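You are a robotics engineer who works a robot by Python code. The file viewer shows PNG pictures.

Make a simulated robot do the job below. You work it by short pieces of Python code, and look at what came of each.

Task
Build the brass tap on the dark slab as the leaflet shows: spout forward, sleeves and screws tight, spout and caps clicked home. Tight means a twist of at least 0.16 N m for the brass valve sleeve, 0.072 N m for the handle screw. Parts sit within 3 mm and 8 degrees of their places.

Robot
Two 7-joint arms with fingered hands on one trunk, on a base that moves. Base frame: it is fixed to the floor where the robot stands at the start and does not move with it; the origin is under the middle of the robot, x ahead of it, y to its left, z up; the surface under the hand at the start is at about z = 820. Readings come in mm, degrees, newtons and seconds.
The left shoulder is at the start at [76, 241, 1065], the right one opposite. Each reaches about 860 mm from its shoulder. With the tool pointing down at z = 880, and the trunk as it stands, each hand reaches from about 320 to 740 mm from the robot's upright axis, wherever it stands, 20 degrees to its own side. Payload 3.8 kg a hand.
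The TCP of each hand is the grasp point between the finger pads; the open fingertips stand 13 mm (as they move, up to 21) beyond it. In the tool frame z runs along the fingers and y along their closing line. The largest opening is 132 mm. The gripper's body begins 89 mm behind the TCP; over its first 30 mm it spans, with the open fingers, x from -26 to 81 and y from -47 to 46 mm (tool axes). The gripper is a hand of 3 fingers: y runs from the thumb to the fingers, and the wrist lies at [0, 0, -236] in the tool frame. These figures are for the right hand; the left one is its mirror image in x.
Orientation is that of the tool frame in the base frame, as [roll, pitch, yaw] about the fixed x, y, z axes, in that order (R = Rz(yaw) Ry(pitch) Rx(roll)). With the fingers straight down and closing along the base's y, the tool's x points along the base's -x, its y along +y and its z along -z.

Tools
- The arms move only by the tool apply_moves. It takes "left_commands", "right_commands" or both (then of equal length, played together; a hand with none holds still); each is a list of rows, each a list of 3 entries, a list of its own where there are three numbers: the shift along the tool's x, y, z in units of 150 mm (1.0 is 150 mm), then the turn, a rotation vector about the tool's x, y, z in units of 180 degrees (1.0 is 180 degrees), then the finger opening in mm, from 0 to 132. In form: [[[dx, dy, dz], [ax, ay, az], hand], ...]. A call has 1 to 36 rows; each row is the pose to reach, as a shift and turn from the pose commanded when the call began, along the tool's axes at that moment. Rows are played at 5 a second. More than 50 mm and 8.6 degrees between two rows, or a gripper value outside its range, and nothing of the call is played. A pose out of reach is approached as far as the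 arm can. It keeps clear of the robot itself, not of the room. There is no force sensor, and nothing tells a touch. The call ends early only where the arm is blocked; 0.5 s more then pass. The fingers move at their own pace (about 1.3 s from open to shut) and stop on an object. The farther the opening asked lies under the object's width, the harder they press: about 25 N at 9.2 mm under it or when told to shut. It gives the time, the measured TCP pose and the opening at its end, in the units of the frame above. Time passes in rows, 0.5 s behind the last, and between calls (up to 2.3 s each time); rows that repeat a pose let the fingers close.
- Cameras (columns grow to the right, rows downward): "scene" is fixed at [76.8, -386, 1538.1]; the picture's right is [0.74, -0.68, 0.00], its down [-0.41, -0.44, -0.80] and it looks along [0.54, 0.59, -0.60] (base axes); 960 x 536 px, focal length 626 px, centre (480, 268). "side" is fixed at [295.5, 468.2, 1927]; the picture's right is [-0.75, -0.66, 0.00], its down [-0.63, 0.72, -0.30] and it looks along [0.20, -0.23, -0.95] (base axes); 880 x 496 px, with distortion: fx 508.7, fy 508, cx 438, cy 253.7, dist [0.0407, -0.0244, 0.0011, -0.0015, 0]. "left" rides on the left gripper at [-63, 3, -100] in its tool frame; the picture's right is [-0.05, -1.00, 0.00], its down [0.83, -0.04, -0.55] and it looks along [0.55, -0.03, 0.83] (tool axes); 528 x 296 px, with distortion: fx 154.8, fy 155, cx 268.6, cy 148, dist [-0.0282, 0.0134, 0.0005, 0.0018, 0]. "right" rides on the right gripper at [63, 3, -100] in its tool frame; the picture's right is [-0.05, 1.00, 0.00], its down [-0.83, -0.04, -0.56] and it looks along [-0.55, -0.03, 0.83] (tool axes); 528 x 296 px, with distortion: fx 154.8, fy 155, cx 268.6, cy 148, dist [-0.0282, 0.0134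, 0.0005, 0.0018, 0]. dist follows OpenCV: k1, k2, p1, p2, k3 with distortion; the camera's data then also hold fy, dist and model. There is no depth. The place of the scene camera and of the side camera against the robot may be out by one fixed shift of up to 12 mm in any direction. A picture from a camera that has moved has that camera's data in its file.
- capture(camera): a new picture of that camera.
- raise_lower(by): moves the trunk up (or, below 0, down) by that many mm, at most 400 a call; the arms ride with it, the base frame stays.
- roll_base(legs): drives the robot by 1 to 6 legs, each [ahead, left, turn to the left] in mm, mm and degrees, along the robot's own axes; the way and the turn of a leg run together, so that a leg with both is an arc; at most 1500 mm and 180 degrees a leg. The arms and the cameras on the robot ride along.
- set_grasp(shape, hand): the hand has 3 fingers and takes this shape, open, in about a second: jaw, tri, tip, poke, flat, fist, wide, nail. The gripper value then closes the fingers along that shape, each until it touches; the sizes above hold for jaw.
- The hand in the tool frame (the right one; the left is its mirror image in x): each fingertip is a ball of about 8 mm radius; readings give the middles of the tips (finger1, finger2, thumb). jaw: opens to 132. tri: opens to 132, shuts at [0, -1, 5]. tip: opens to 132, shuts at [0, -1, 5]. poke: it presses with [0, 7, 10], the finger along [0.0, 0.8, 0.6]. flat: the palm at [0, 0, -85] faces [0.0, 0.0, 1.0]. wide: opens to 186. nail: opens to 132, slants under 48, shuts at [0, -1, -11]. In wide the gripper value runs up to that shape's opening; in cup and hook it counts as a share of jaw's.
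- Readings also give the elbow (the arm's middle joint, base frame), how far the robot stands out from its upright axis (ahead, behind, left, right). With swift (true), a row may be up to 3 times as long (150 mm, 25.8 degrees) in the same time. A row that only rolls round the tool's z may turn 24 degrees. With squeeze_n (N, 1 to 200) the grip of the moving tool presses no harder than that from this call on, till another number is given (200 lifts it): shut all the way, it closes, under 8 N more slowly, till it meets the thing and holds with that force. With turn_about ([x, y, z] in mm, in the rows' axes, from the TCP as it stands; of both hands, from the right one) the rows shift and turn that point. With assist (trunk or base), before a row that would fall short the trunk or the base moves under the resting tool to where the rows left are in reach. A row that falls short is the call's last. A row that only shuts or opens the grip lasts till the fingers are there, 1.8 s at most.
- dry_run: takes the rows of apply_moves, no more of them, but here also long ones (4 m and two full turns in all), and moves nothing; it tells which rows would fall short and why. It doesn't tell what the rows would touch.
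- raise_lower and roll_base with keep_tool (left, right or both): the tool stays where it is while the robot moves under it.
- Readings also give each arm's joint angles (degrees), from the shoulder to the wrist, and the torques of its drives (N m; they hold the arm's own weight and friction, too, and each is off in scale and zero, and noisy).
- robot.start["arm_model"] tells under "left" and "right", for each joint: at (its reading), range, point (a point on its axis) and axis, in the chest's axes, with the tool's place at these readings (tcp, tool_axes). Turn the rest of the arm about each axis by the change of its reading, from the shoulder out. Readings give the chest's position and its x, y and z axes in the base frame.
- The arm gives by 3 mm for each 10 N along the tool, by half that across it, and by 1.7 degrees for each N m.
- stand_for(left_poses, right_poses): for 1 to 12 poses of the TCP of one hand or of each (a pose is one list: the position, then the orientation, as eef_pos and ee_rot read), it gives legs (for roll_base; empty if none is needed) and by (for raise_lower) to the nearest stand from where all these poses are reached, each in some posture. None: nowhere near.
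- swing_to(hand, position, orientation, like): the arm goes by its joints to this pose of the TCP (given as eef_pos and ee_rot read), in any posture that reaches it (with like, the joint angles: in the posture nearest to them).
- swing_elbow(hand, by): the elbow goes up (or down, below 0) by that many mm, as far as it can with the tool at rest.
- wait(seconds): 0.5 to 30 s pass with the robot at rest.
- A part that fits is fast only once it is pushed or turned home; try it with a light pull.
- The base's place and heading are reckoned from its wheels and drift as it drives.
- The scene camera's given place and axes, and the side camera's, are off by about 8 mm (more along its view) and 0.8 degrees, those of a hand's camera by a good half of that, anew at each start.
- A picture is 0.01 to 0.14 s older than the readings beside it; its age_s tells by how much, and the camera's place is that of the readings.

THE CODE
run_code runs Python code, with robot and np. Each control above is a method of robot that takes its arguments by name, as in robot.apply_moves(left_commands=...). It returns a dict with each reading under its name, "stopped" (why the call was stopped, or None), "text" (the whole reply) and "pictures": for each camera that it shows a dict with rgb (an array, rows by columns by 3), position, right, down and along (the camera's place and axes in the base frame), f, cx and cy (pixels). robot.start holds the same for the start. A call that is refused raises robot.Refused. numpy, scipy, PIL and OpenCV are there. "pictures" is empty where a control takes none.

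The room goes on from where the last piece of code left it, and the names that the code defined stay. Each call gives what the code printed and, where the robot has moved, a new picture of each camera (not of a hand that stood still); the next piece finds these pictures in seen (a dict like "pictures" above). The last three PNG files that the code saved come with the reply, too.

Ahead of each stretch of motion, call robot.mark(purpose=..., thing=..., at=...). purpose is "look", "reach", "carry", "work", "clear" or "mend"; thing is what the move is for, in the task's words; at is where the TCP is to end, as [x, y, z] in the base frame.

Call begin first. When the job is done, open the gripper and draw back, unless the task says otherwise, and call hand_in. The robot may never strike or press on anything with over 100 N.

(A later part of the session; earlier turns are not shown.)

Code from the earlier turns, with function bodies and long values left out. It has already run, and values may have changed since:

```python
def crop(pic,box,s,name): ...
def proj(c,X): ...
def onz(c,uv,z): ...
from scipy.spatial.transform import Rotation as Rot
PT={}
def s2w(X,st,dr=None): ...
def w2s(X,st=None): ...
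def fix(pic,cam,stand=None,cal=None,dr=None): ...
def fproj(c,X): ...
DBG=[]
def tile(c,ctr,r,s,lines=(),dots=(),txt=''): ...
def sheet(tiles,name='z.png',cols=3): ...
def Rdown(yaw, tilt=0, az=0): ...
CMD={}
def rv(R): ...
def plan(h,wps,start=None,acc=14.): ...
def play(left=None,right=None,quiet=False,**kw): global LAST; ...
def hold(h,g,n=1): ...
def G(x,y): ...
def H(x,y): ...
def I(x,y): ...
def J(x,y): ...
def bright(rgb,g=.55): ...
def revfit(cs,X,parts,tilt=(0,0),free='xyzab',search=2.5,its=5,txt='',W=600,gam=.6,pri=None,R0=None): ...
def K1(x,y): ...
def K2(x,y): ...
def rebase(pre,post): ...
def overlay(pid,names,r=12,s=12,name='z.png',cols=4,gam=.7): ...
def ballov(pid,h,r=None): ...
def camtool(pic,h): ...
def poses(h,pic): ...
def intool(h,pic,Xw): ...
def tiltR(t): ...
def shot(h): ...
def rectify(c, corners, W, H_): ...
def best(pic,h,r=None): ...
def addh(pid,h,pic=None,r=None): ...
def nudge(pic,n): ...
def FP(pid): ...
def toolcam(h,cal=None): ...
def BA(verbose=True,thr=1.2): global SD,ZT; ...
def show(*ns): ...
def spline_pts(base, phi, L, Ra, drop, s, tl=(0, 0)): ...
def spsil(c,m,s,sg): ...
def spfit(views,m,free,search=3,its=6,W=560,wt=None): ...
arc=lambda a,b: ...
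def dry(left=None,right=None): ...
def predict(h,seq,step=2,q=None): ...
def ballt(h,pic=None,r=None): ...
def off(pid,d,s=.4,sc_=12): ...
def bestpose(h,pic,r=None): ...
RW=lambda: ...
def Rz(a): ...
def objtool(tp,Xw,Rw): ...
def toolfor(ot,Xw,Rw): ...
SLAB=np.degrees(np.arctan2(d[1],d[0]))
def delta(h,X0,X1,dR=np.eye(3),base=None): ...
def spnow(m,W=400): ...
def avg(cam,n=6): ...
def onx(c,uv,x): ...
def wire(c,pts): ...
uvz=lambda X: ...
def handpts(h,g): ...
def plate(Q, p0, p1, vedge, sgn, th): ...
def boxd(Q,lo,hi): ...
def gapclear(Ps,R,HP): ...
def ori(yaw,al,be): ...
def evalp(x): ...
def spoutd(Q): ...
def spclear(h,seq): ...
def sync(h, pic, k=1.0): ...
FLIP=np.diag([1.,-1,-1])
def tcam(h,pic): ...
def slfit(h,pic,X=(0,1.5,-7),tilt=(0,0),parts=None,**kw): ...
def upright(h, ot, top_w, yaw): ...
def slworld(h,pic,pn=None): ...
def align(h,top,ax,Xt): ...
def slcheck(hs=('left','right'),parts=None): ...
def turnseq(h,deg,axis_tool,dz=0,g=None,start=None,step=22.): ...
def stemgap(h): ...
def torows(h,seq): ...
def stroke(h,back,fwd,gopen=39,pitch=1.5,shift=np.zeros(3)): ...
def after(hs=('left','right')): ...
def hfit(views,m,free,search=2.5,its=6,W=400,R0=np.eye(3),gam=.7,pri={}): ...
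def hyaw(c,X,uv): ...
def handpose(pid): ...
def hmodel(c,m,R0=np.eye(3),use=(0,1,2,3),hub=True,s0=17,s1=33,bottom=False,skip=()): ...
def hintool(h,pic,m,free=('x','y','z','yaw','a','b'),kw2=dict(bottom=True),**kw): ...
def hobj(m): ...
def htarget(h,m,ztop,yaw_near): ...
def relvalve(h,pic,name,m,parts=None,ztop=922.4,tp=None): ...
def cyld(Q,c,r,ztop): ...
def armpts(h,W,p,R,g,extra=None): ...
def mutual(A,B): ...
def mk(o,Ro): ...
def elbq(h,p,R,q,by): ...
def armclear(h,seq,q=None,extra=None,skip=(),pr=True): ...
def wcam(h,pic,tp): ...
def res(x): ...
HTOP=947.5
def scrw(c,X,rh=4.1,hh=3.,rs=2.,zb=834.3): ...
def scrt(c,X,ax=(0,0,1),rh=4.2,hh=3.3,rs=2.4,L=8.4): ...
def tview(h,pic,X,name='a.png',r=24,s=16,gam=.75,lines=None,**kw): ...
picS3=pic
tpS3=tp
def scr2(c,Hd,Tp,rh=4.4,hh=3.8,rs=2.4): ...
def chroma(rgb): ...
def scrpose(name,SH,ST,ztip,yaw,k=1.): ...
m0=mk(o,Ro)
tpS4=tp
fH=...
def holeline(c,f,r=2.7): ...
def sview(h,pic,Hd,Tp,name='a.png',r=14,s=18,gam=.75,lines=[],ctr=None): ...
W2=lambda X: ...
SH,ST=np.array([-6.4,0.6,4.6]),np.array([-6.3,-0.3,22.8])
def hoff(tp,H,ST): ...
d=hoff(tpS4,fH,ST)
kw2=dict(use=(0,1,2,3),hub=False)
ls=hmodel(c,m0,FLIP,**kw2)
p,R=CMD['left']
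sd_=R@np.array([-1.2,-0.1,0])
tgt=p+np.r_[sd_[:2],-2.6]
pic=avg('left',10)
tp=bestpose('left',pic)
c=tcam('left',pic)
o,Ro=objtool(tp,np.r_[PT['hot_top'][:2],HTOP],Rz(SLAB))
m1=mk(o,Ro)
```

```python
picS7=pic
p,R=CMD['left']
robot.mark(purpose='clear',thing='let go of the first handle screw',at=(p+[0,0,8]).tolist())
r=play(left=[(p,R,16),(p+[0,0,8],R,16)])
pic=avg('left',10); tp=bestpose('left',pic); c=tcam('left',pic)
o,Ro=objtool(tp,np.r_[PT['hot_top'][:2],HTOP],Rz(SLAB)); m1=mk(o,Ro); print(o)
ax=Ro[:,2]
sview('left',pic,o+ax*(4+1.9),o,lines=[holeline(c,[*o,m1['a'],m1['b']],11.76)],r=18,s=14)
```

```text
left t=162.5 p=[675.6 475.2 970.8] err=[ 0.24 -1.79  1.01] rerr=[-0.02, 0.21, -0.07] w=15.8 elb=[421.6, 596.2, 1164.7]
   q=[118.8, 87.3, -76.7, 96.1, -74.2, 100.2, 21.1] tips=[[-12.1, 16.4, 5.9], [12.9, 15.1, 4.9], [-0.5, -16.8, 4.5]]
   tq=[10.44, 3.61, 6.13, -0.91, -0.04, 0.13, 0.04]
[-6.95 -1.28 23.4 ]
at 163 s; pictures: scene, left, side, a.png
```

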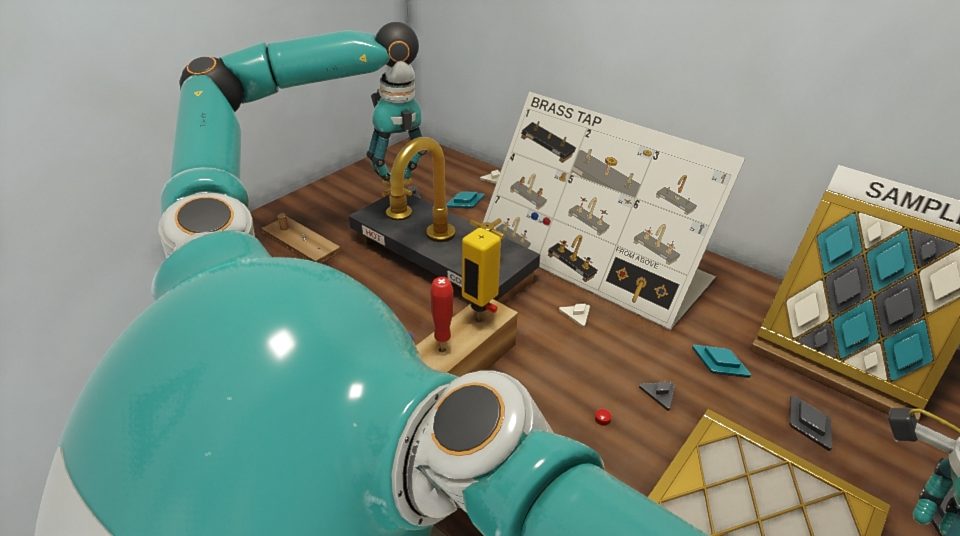

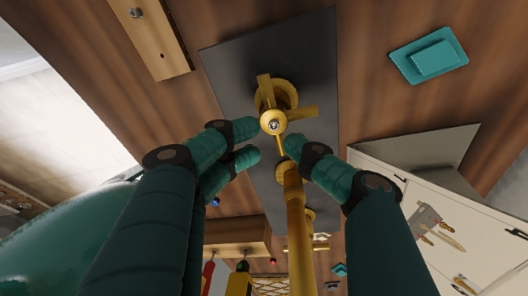

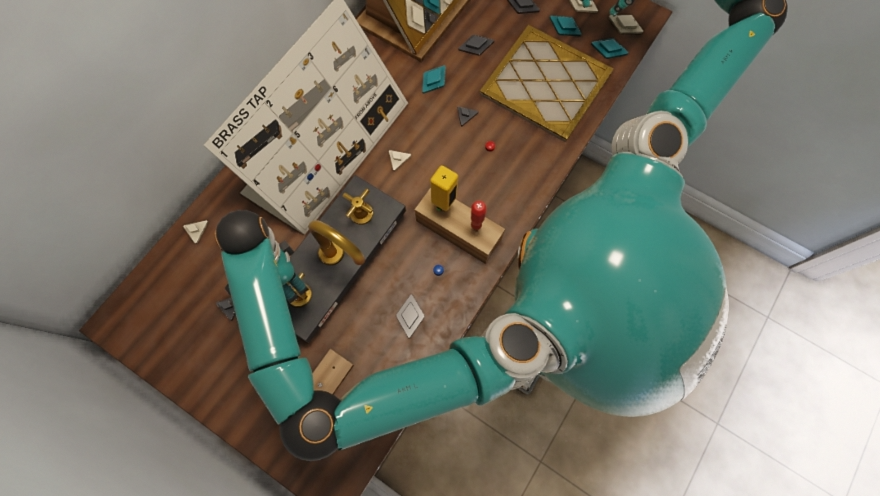

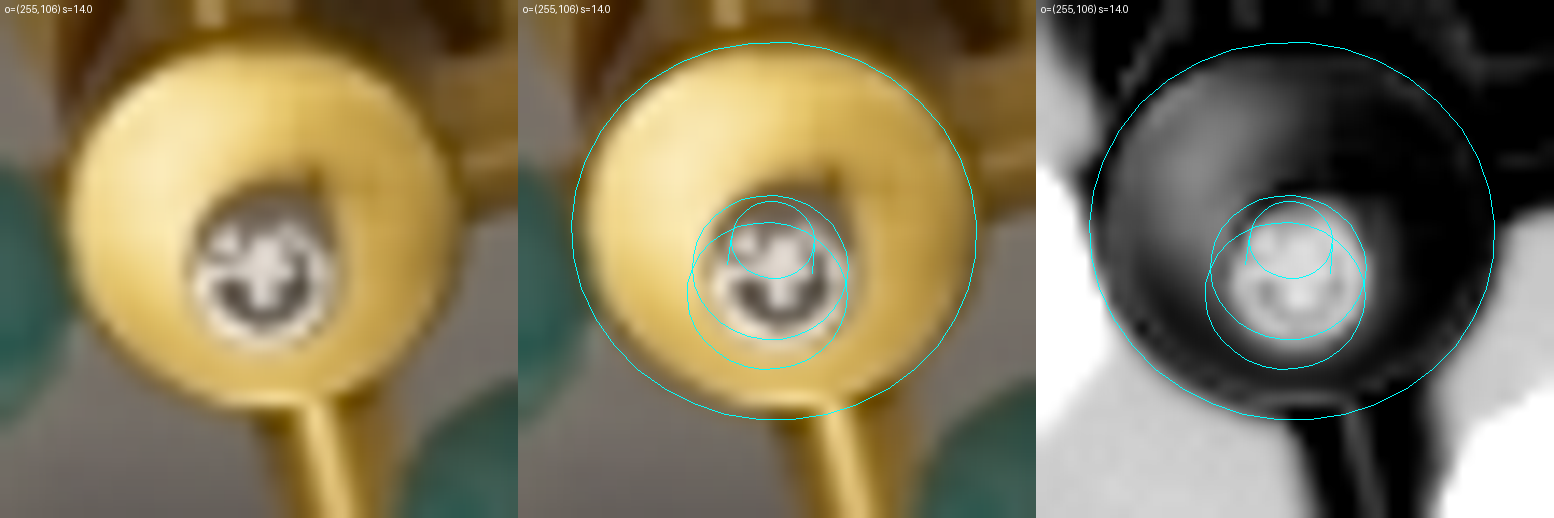

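```python
picScrHot=pic; tpScrHot=tp
cw=wcam('left',picS3,tpS3); c2=wcam('left',pic,tp)
S1h=np.array([516.9,587.7,844.3])
T=[]
for cc in (cw,c2):
    u=proj(cc,S1h); T.append(tile(dict(cc,rgb=bright(cc['rgb'],.7)),u,12,18,scrt(cc,S1h,(0,0,-1),4.4,3.8,2.4,8.1)))
sheet(T,'b.png',2)
PIN=np.array([-6.3,0.9,4.6])
p,R=CMD['left']; Rg=Rdown(135); pg=w2s(S1h)-Rg@PIN+[0,0,14]
Rm=R@Rot.from_rotvec(np.radians(rv(R.T@Rg))*.75).as_matrix()
sL=plan('left',[dict(p=p+[-8,6,22],b=15,v=25),dict(p=pg+[15,-10,95],R=Rm,b=55),dict(p=pg,R=Rg,v=20)])
AL,q=armclear('left',sL)
if dry(left=sL):
    robot.mark(purpose='reach',thing='second handle screw',at=pg.tolist())
    r=play(left=sL)
    pic=avg('left',10); tp=bestpose('left',pic)
    o,Ro=objtool(tp,S1h,np.eye(3)); print(o)
    tview('left',pic,o,rh=4.4,hh=3.8,L=8.1,r=16,s=22)
```

```text
left 12 rows {'yellow': (270, 11), 'red': (231, 0), 'peg': (24, 11), 'hot': (18, 0), 'cold': (162, 0), 'spout': (47, 0), 'wall': (70, 10)} ikerr 0.0 
   end elbow [ 231.  630. 1169.] q [108. 122. -91. 121. -78.  75. -30.] 
   qmin [108.  88. -91.  96. -78.  75. -30.] qmax [120. 122. -76. 121. -72. 102.  21.]
every row is in reach
left t=165.4 p=[516.5 583.7 861.3] err=[-1.1  -0.08 -1.6 ] rerr=[0.07, 0.07, 0.1] w=15.8 elb=[230.7, 631.3, 1167.8]
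   q=[106.5, 122.4, -90.1, 121.0, -78.0, 74.9, -30.0] tips=[[-12.1, 16.4, 5.9], [12.9, 15.1, 4.9], [-0.5, -16.8, 4.5]]
   tq=[3.31, 4.14, 5.92, -0.76, -0.05, 0.07, 0.05]
[-6.96  0.34 17.35]
at 165 s; pictures: scene, left, side, b.png, a.png
```

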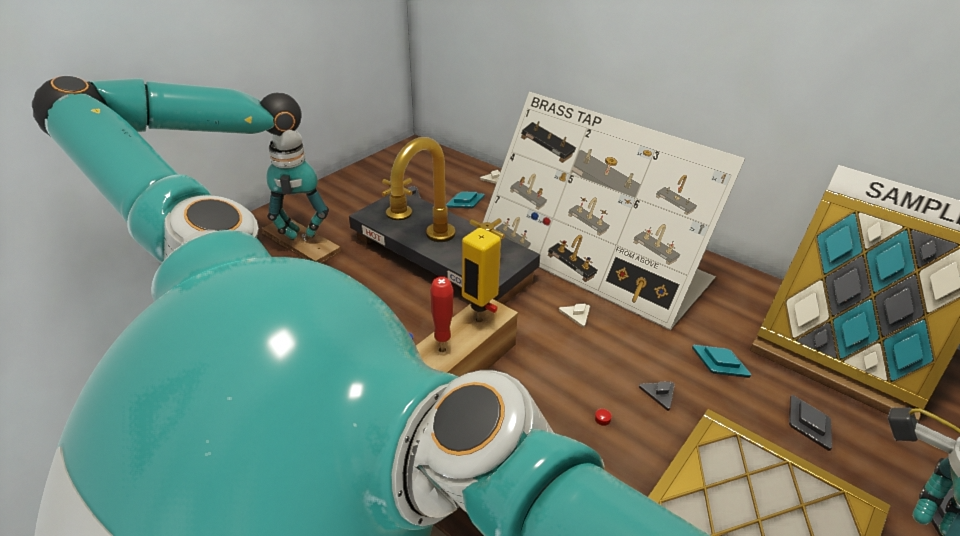

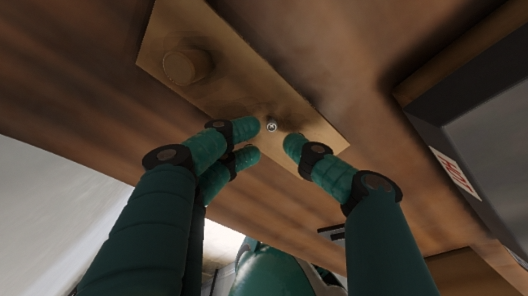

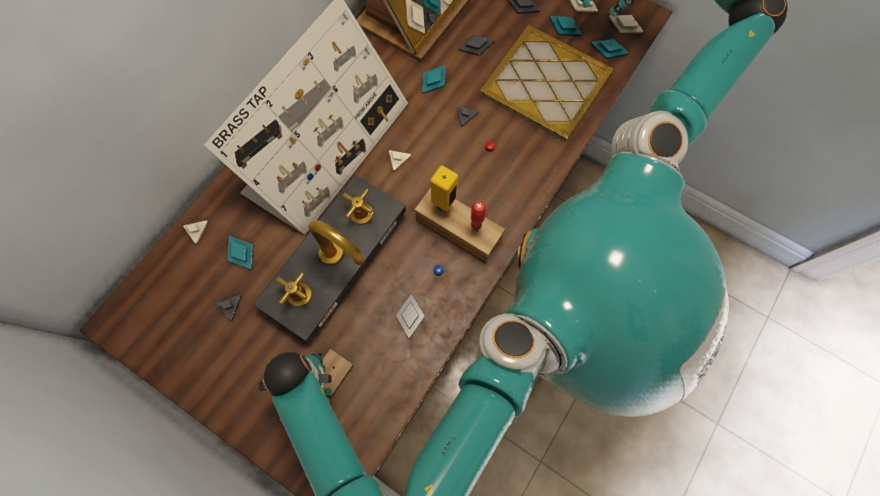

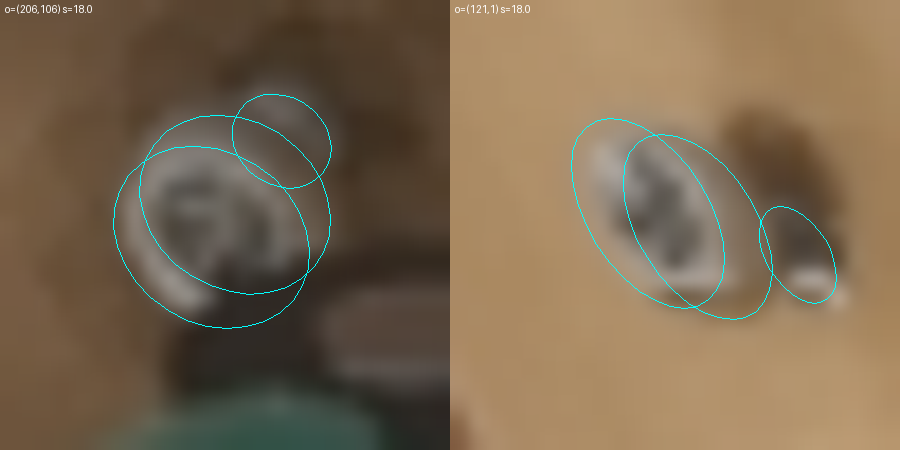

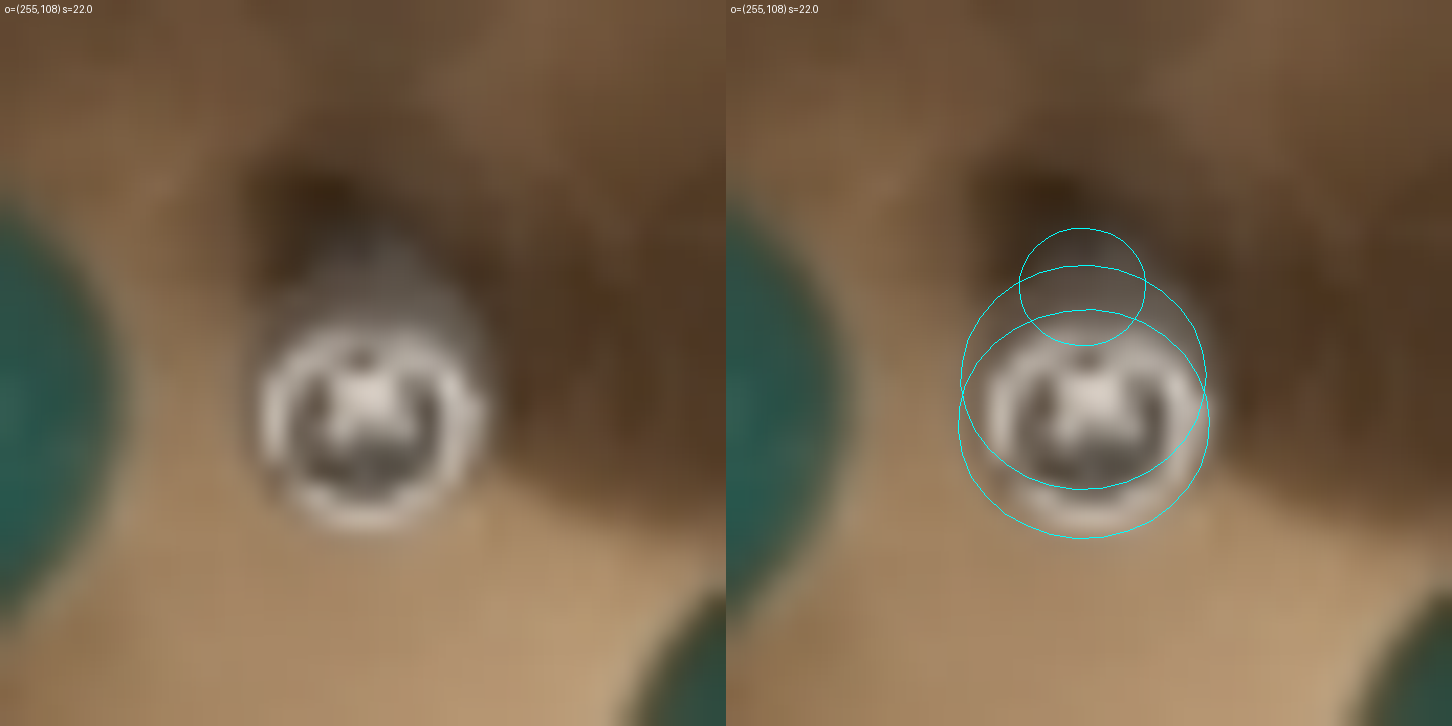

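```python
p,R=CMD['left']; pg=p+tp[1]@(np.array([-7.1,-0.05,17.35])-PIN)
robot.mark(purpose='reach',thing='second handle screw',at=pg.tolist())
r=play(left=[(p+(pg-p)*np.array([min(1,k*1.6)]*2+[k]),R,12.5) for k in (.45,.8,1)])
pic=avg('left',10); tp=bestpose('left',pic)
print(objtool(tp,S1h,np.eye(3))[0])
tview('left',pic,PIN,rh=4.4,hh=3.8,L=8.1,r=16,s=22)
```

```text
left t=166.4 p=[516.6 584.4 849.8] err=[-2.22  0.73 -0.35] rerr=[0.07, 0.07, 0.1] w=13.9 elb=[235.2, 631.9, 1170.2]
   q=[105.3, 121.6, -91.2, 120.9, -79.0, 72.7, -29.6] tips=[[-12.0, 13.8, 4.7], [11.7, 13.7, 5.7], [-0.6, -14.5, 4.3]]
   tq=[3.3, 3.92, 5.72, -1.06, -0.04, 0.02, 0.0]
[-5.32 -0.03  5.  ]
at 166 s; pictures: scene, left, side, a.png
```

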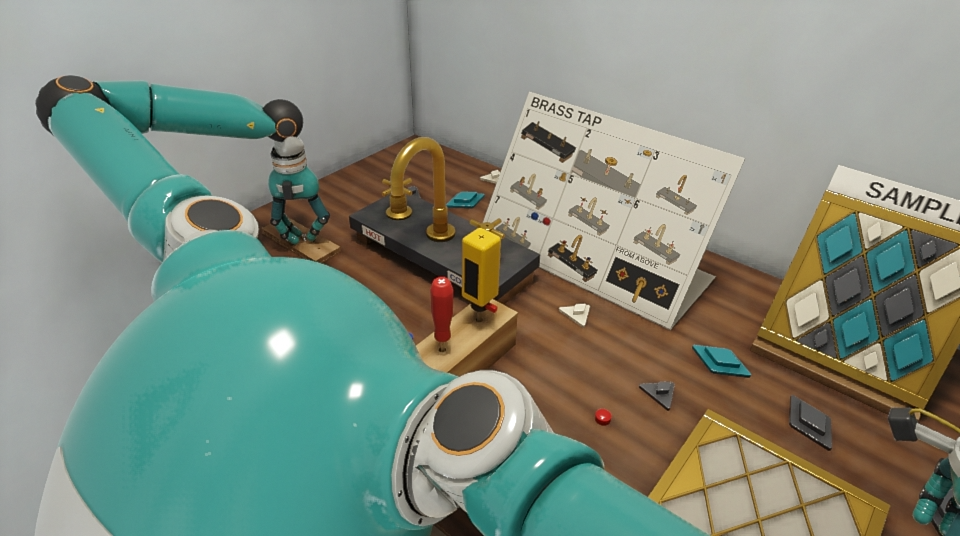

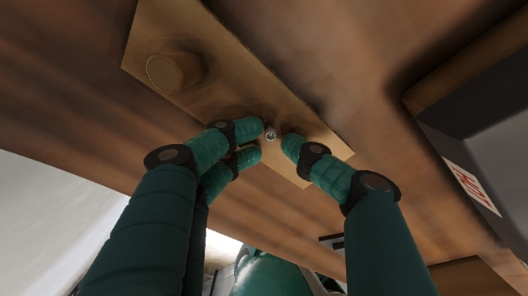

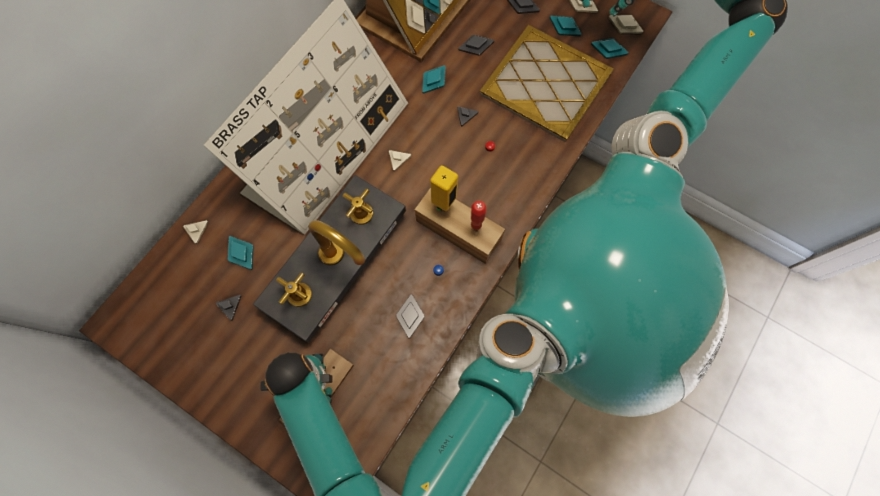

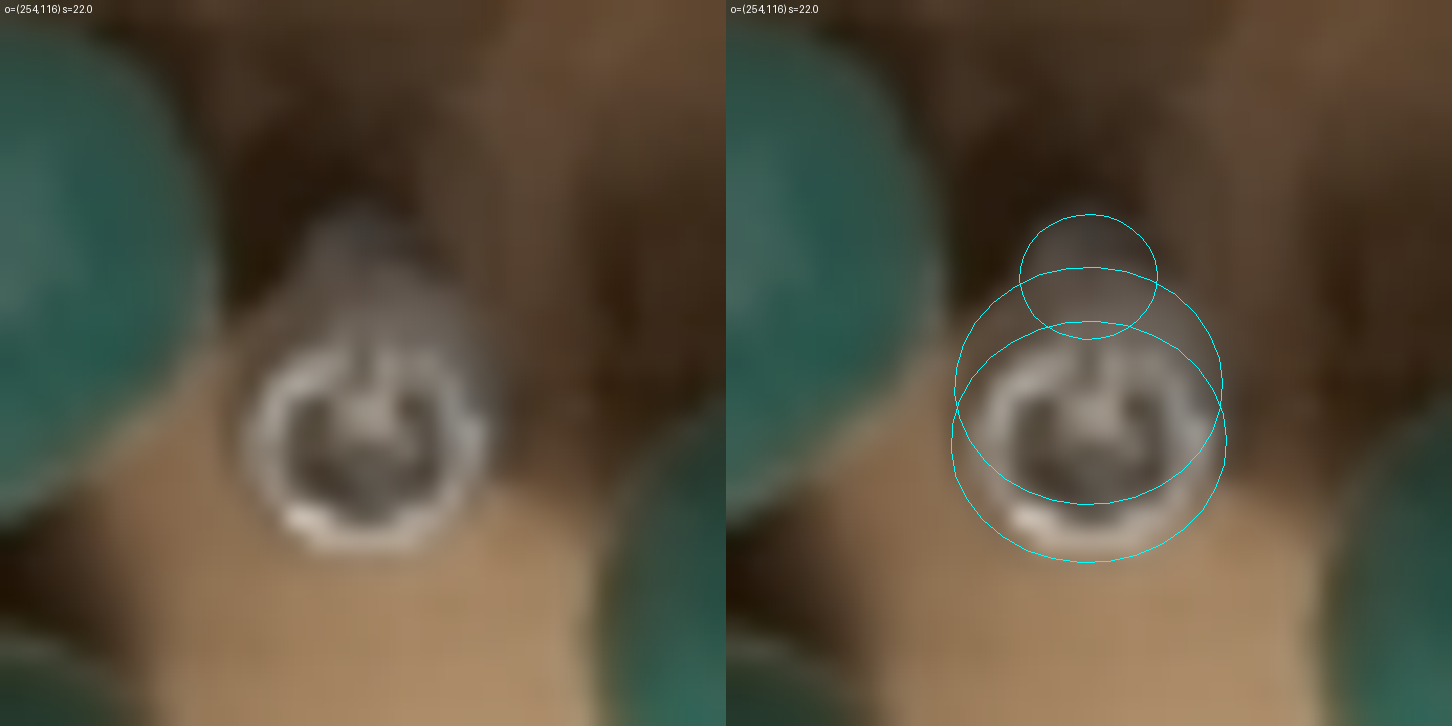

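```python
p,R=CMD['left']
robot.mark(purpose='reach',thing='second handle screw',at=p.tolist())
r=play(left=hold('left',0,1),squeeze_n=6)
print(r['left_fingertips'])
tips=np.array(r['left_fingertips'])
picT0=avg('left',6)
if tips[0,1]>6.5:
    robot.mark(purpose='carry',thing='second handle screw out of its board',at=(p+[0,0,22]).tolist())
    r=play(left=[(p+[0,0,z],R,0) for z in (3,8,15,22)])
pic=avg('left',10); tp=bestpose('left',pic); picT=pic; tpT=tp
sview('left',picT0,SH,ST,name='b.png')
sview('left',pic,SH,ST,r=18,s=14)
```

```text
left t=167.6 p=[516.6 584.5 849.9] err=[-2.22  0.83 -0.25] rerr=[0.07, 0.07, 0.1] w=2.0 elb=[235.2, 631.9, 1170.2]
   q=[105.3, 121.6, -91.2, 120.9, -79.0, 72.7, -29.6] tips=[[-12.7, 11.1, 5.0], [11.9, 4.4, 2.5], [0.4, -7.5, 2.0]]
   tq=[3.2, 3.62, 5.55, -0.93, -0.01, 0.01, -0.03]
[[-12.7, 11.1, 5.0], [11.9, 4.4, 2.5], [0.4, -7.5, 2.0]]
left t=168.8 p=[517.1 582.8 871.4] err=[-1.72 -0.87 -0.75] rerr=[0.0, 0.0, 0.1] w=0.0 elb=[228.2, 630.1, 1172.3]
   q=[106.4, 122.7, -88.2, 120.7, -77.1, 76.4, -30.2] tips=[[-12.3, 9.9, 5.2], [11.2, 4.1, 3.3], [-0.1, -9.1, 4.4]]
   tq=[3.26, 4.16, 6.06, -1.41, 0.02, 0.13, -0.04]
at 169 s; pictures: scene, left, side, b.png, a.png
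```

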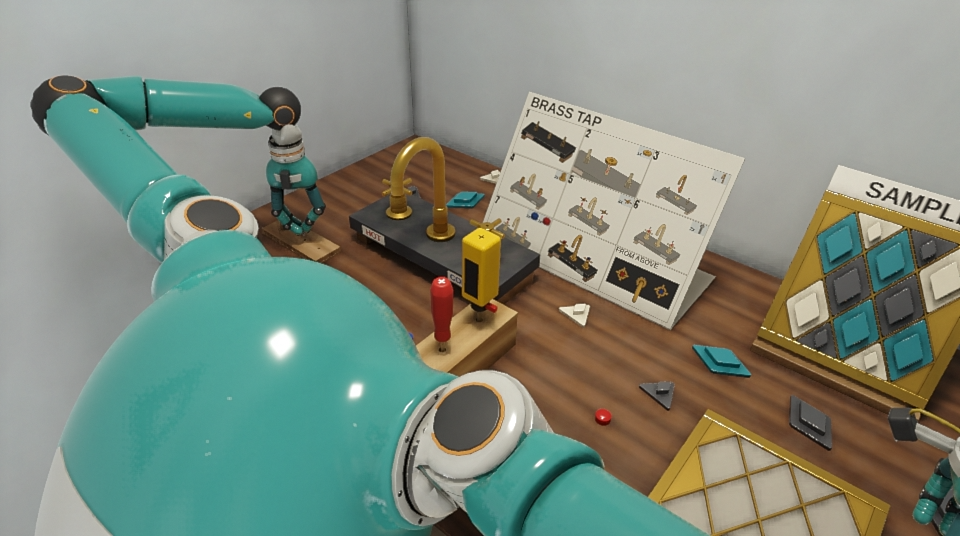

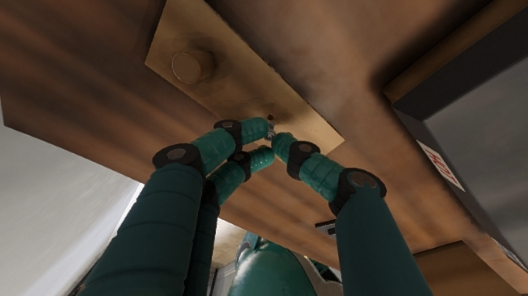

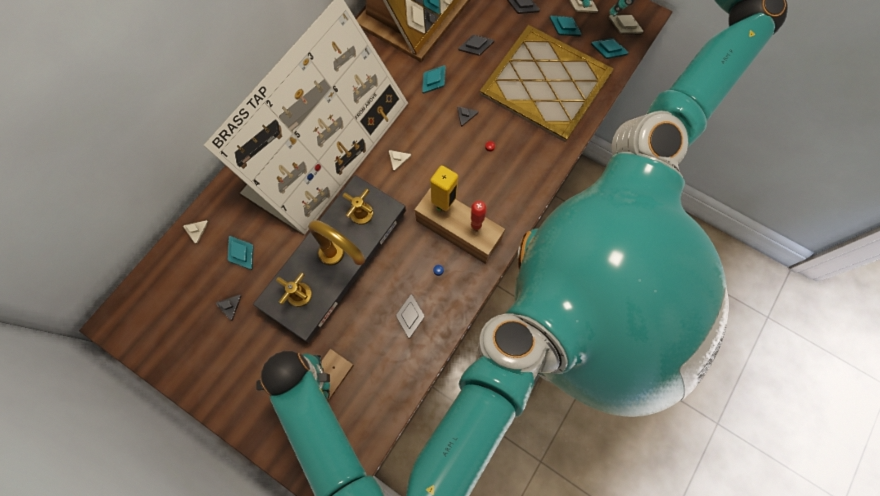

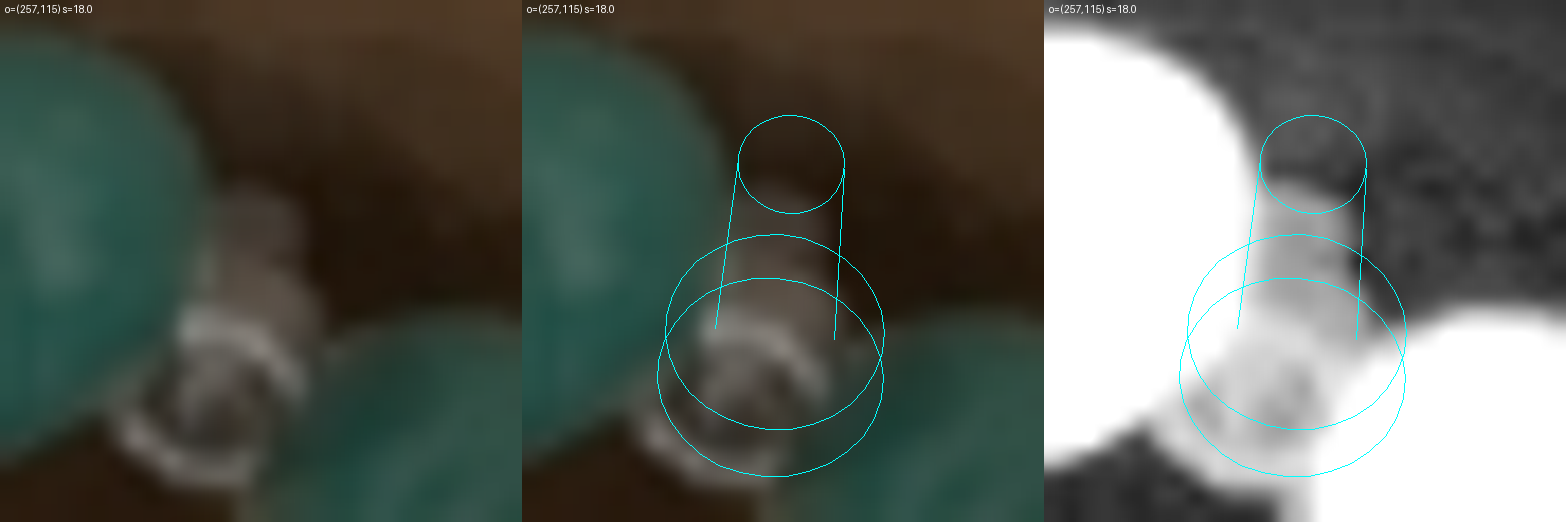

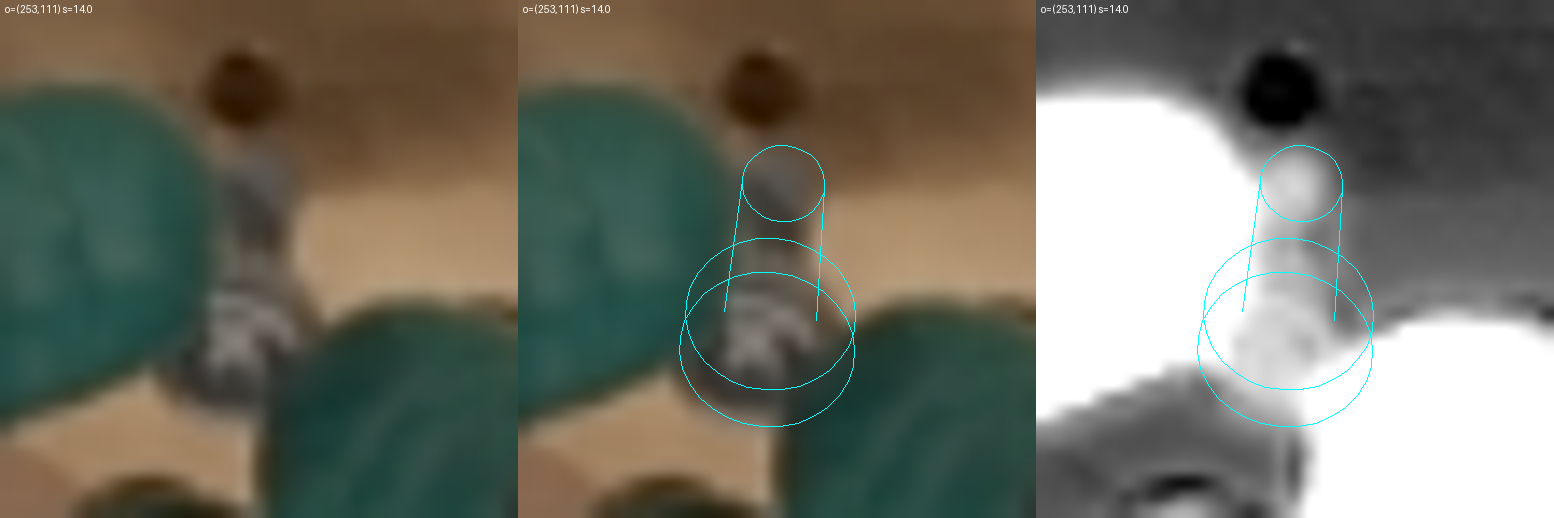

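```python
SH,ST=np.array([-6.4,1.2,4.6]),np.array([-6.3,0.3,22.8])
sview('left',picT,SH,ST,r=18,s=14)
pt,Rt=scrpose('cold_top',SH,ST,HTOP+8,228)
p,R=CMD['left']
mid=lambda R0,R1,k:R0@Rot.from_rotvec(np.radians(rv(R0.T@R1))*k).as_matrix()
sL=plan('left',[dict(p=[505,490,965],R=mid(R,Rt,.25),b=70),dict(p=[500,300,1000],R=mid(R,Rt,.62),b=70),dict(p=[600,245,1005],R=mid(R,Rt,.85),b=50),dict(p=pt+[0,0,22],R=Rt,b=22),dict(p=pt,R=Rt,v=12)])
AL,q=armclear('left',sL,extra=np.array([[*ST,3]]))
print(spclear('left',sL))
ok=dry(left=sL)
sc=avg('scene',10); csc=fix(sc,'scene'); sd=avg('side',10); csd=fix(sd,'side')
for z in (1000,1050,1100): print(z,[onz(csd,uv,z).round() for uv in ((519,255),(520,275),(523,240))])
crop(dict(rgb=bright(sc['rgb'],.8)),(410,215,530,380),6,'b.png')
```

```text
left 18 rows {'yellow': (39, 11), 'red': (95, 10), 'peg': (37, 0), 'hot': (104, 2), 'cold': (6, 17), 'spout': (19, 7), 'wall': (71, 0)} ikerr 0.0 
   end elbow [ 525.  495. 1187.] q [129.  62. -81.  94. -69.  93. 103.] 
   qmin [107.  62. -88.  93. -77.  77. -28.] qmax [132. 123. -67. 138. -57.  95. 105.]
[176. 163. 141. 112.  84.  55.  28.  15.  20.  32.  46.  52.  44.  37.  37.  36.  33.  32.]
every row is in reach
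1000 [array([ 367.,  152., 1000.]), array([ 341.,  182., 1000.]), array([ 380.,  123., 1000.])]
1050 [array([ 363.,  169., 1050.]), array([ 339.,  197., 1050.]), array([ 376.,  142., 1050.])]
1100 [array([ 359.,  186., 1100.]), array([ 336.,  213., 1100.]), array([ 371.,  161., 1100.])]
at 169 s; pictures: scene, side, a.png, b.png
```

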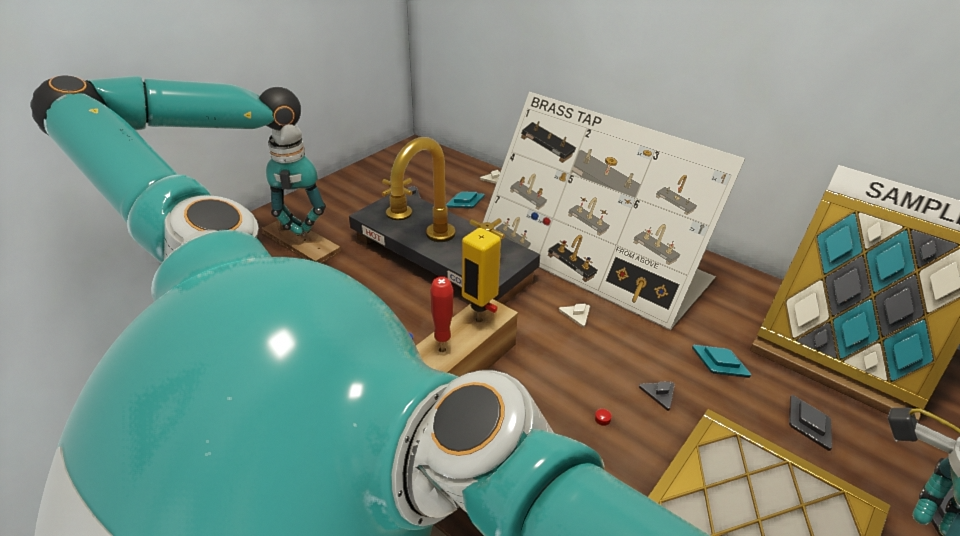

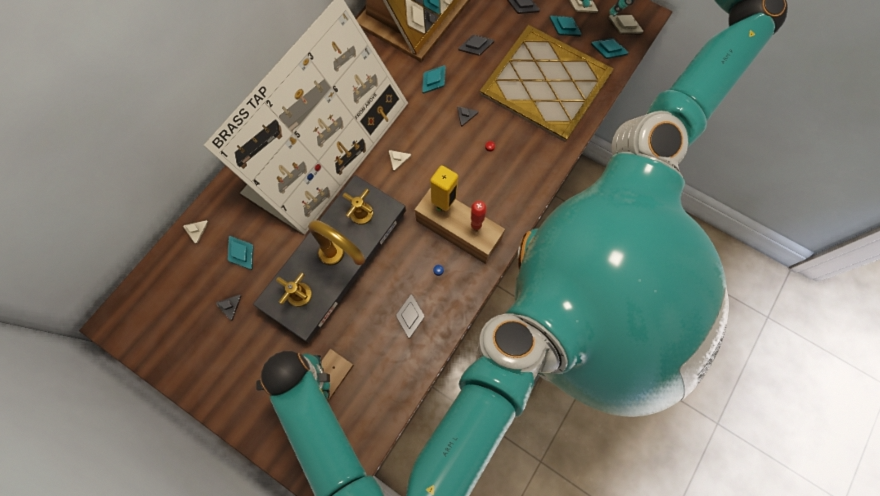

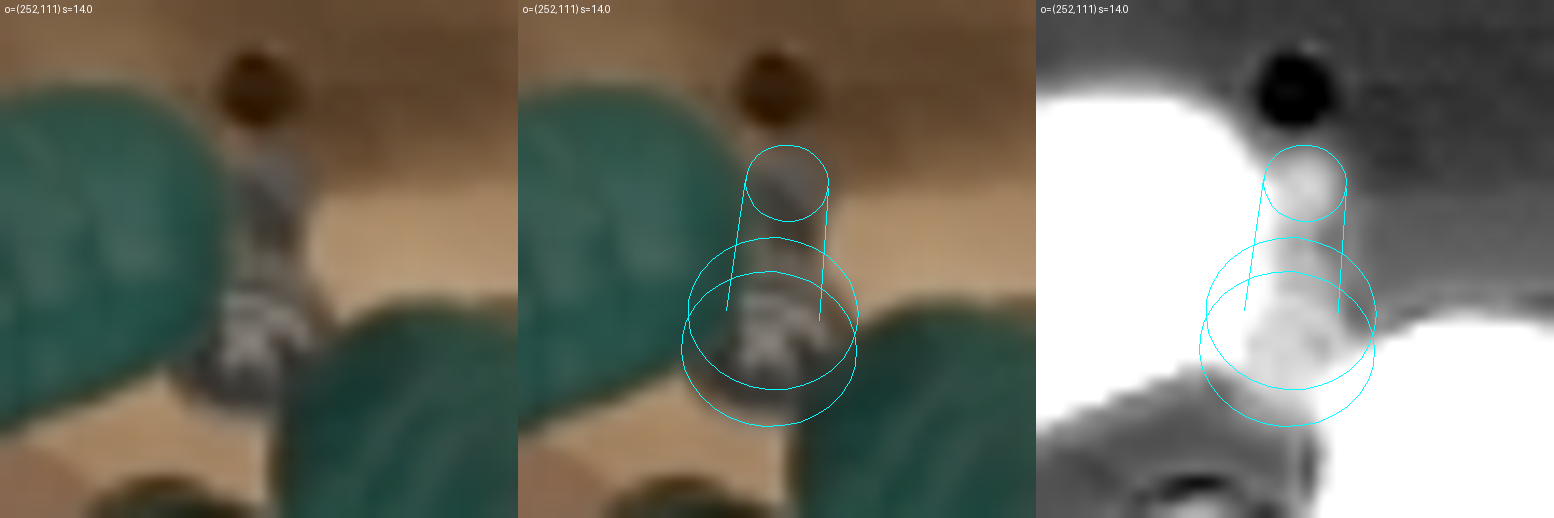

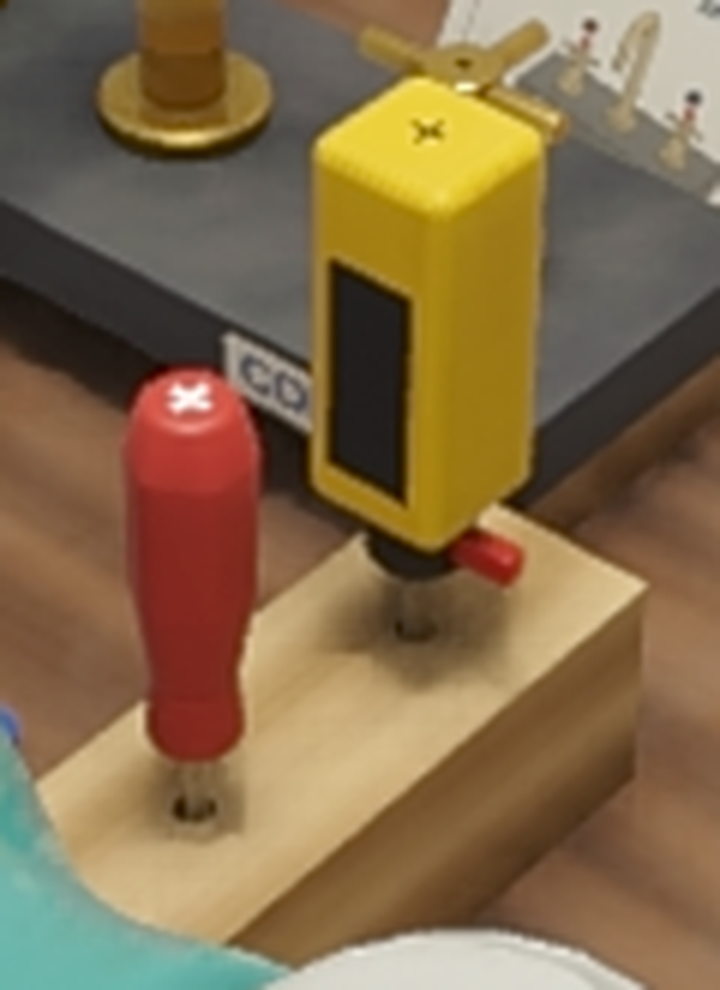

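```python
sL=plan('left',[dict(p=[500,490,965],R=mid(R,Rt,.33),b=70),dict(p=[495,290,1000],R=mid(R,Rt,.78),b=60),dict(p=[600,247,1005],R=mid(R,Rt,.95),b=50),dict(p=pt+[0,0,22],R=Rt,b=22),dict(p=pt,R=Rt,v=12)])
AL,q=armclear('left',sL,extra=np.array([[*ST,3]]))
cl=spclear('left',sL); print(cl)
if cl.min()>22 and dry(left=sL):
    robot.mark(purpose='carry',thing='second handle screw to the cold handle',at=pt.tolist())
    r=play(left=sL)
    pic=avg('left',10); tp=bestpose('left',pic); c=tcam('left',pic)
    o,Ro=objtool(tp,np.r_[PT['cold_top'][:2],HTOP],Rz(SLAB)); m0=mk(o,Ro); print(o)
    sview('left',pic,SH,ST,r=36,s=7.3,lines=[u for u,n in hmodel(c,m0,FLIP)],name='b.png')
    sview('left',pic,SH,ST,lines=[holeline(c,[*o,m0['a'],m0['b']])])
    sc=avg('scene',10); csc=fix(sc,'scene'); u=proj(csc,np.r_[PT['cold_top'][:2],955])
    W2=lambda X:s2w(tp[0]+tp[1]@np.array(X),1)[0]
    sheet([tile(dict(csc,rgb=bright(sc['rgb'],.8)),u,18,20),tile(dict(csc,rgb=bright(sc['rgb'],.8)),u,18,20,[fproj(csc,np.array([W2(SH),W2(ST)]))])],'c.png',2)
```

```text
left 19 rows {'yellow': (37, 12), 'red': (89, 11), 'peg': (37, 0), 'hot': (105, 2), 'cold': (6, 18), 'spout': (26, 8), 'wall': (71, 0)} ikerr 0.0 
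   end elbow [ 528.  496. 1179.] q [127.  62. -78.  94. -70.  95. 104.] 
   qmin [107.  61. -88.  93. -77.  77. -28.] qmax [131. 123. -66. 139. -56.  97. 114.]
[177. 166. 150. 128. 106.  84.  60.  36.  22.  24.  31.  38.  52.  50.  40.  37.  36.  33.  32.]
at 169 s; pictures: none, as the robot has not moved
```

```python
sL=plan('left',[dict(p=[495,490,965],R=mid(R,Rt,.33),b=70),dict(p=[488,268,1000],R=mid(R,Rt,.8),b=60),dict(p=[600,247,1005],R=mid(R,Rt,.95),b=50),dict(p=pt+[0,0,22],R=Rt,b=22),dict(p=pt,R=Rt,v=12)])
AL,q=armclear('left',sL,extra=np.array([[*ST,3]]))
cl=spclear('left',sL); print(cl)
if cl.min()>25 and dry(left=sL):
    robot.mark(purpose='carry',thing='second handle screw to the cold handle',at=pt.tolist())
    r=play(left=sL)
    pic=avg('left',10); tp=bestpose('left',pic); c=tcam('left',pic)
    o,Ro=objtool(tp,np.r_[PT['cold_top'][:2],HTOP],Rz(SLAB)); m0=mk(o,Ro); print(o)
    sview('left',pic,SH,ST,r=36,s=7.3,lines=[u for u,n in hmodel(c,m0,FLIP)],name='b.png')
    sview('left',pic,SH,ST,lines=[holeline(c,[*o,m0['a'],m0['b']])])
    sc=avg('scene',10); csc=fix(sc,'scene'); u=proj(csc,np.r_[PT['cold_top'][:2],955])
    W2=lambda X:s2w(tp[0]+tp[1]@np.array(X),1)[0]
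    sheet([tile(dict(csc,rgb=bright(sc['rgb'],.8)),u,18,20),tile(dict(csc,rgb=bright(sc['rgb'],.8)),u,18,20,[fproj(csc,np.array([W2(SH),W2(ST)]))])],'c.png',2)
```

```text
left 19 rows {'yellow': (33, 12), 'red': (78, 11), 'peg': (37, 0), 'hot': (107, 2), 'cold': (6, 18), 'spout': (31, 8), 'wall': (71, 0)} ikerr 0.0 
   end elbow [ 527.  496. 1182.] q [128.  62. -80.  94. -69.  94. 103.] 
   qmin [107.  62. -88.  93. -77.  77. -28.] qmax [132. 124. -66. 140. -55.  96. 115.]
[177. 166. 150. 127. 105.  83.  58.  35.  27.  37.  48.  49.  56.  51.  40.  37.  36.  33.  32.]
every row is in reach
left t=173.0 p=[712.3 260.  976.7] err=[ 1.62 -1.33 -1.52] rerr=[0.01, 0.11, 0.31] w=0.0 elb=[530.6, 495.4, 1177.1]
   q=[127.0, 61.1, -78.7, 93.2, -70.1, 94.5, 103.8] tips=[[-12.3, 9.9, 5.2], [12.4, 4.6, 5.0], [-0.1, -9.1, 4.4]]
   tq=[13.45, 3.91, 6.25, -1.07, -0.02, -0.02, 0.04]
[-7.64 -0.31 28.37]
at 173 s; pictures: scene, left, side, b.png, a.png, c.png
```

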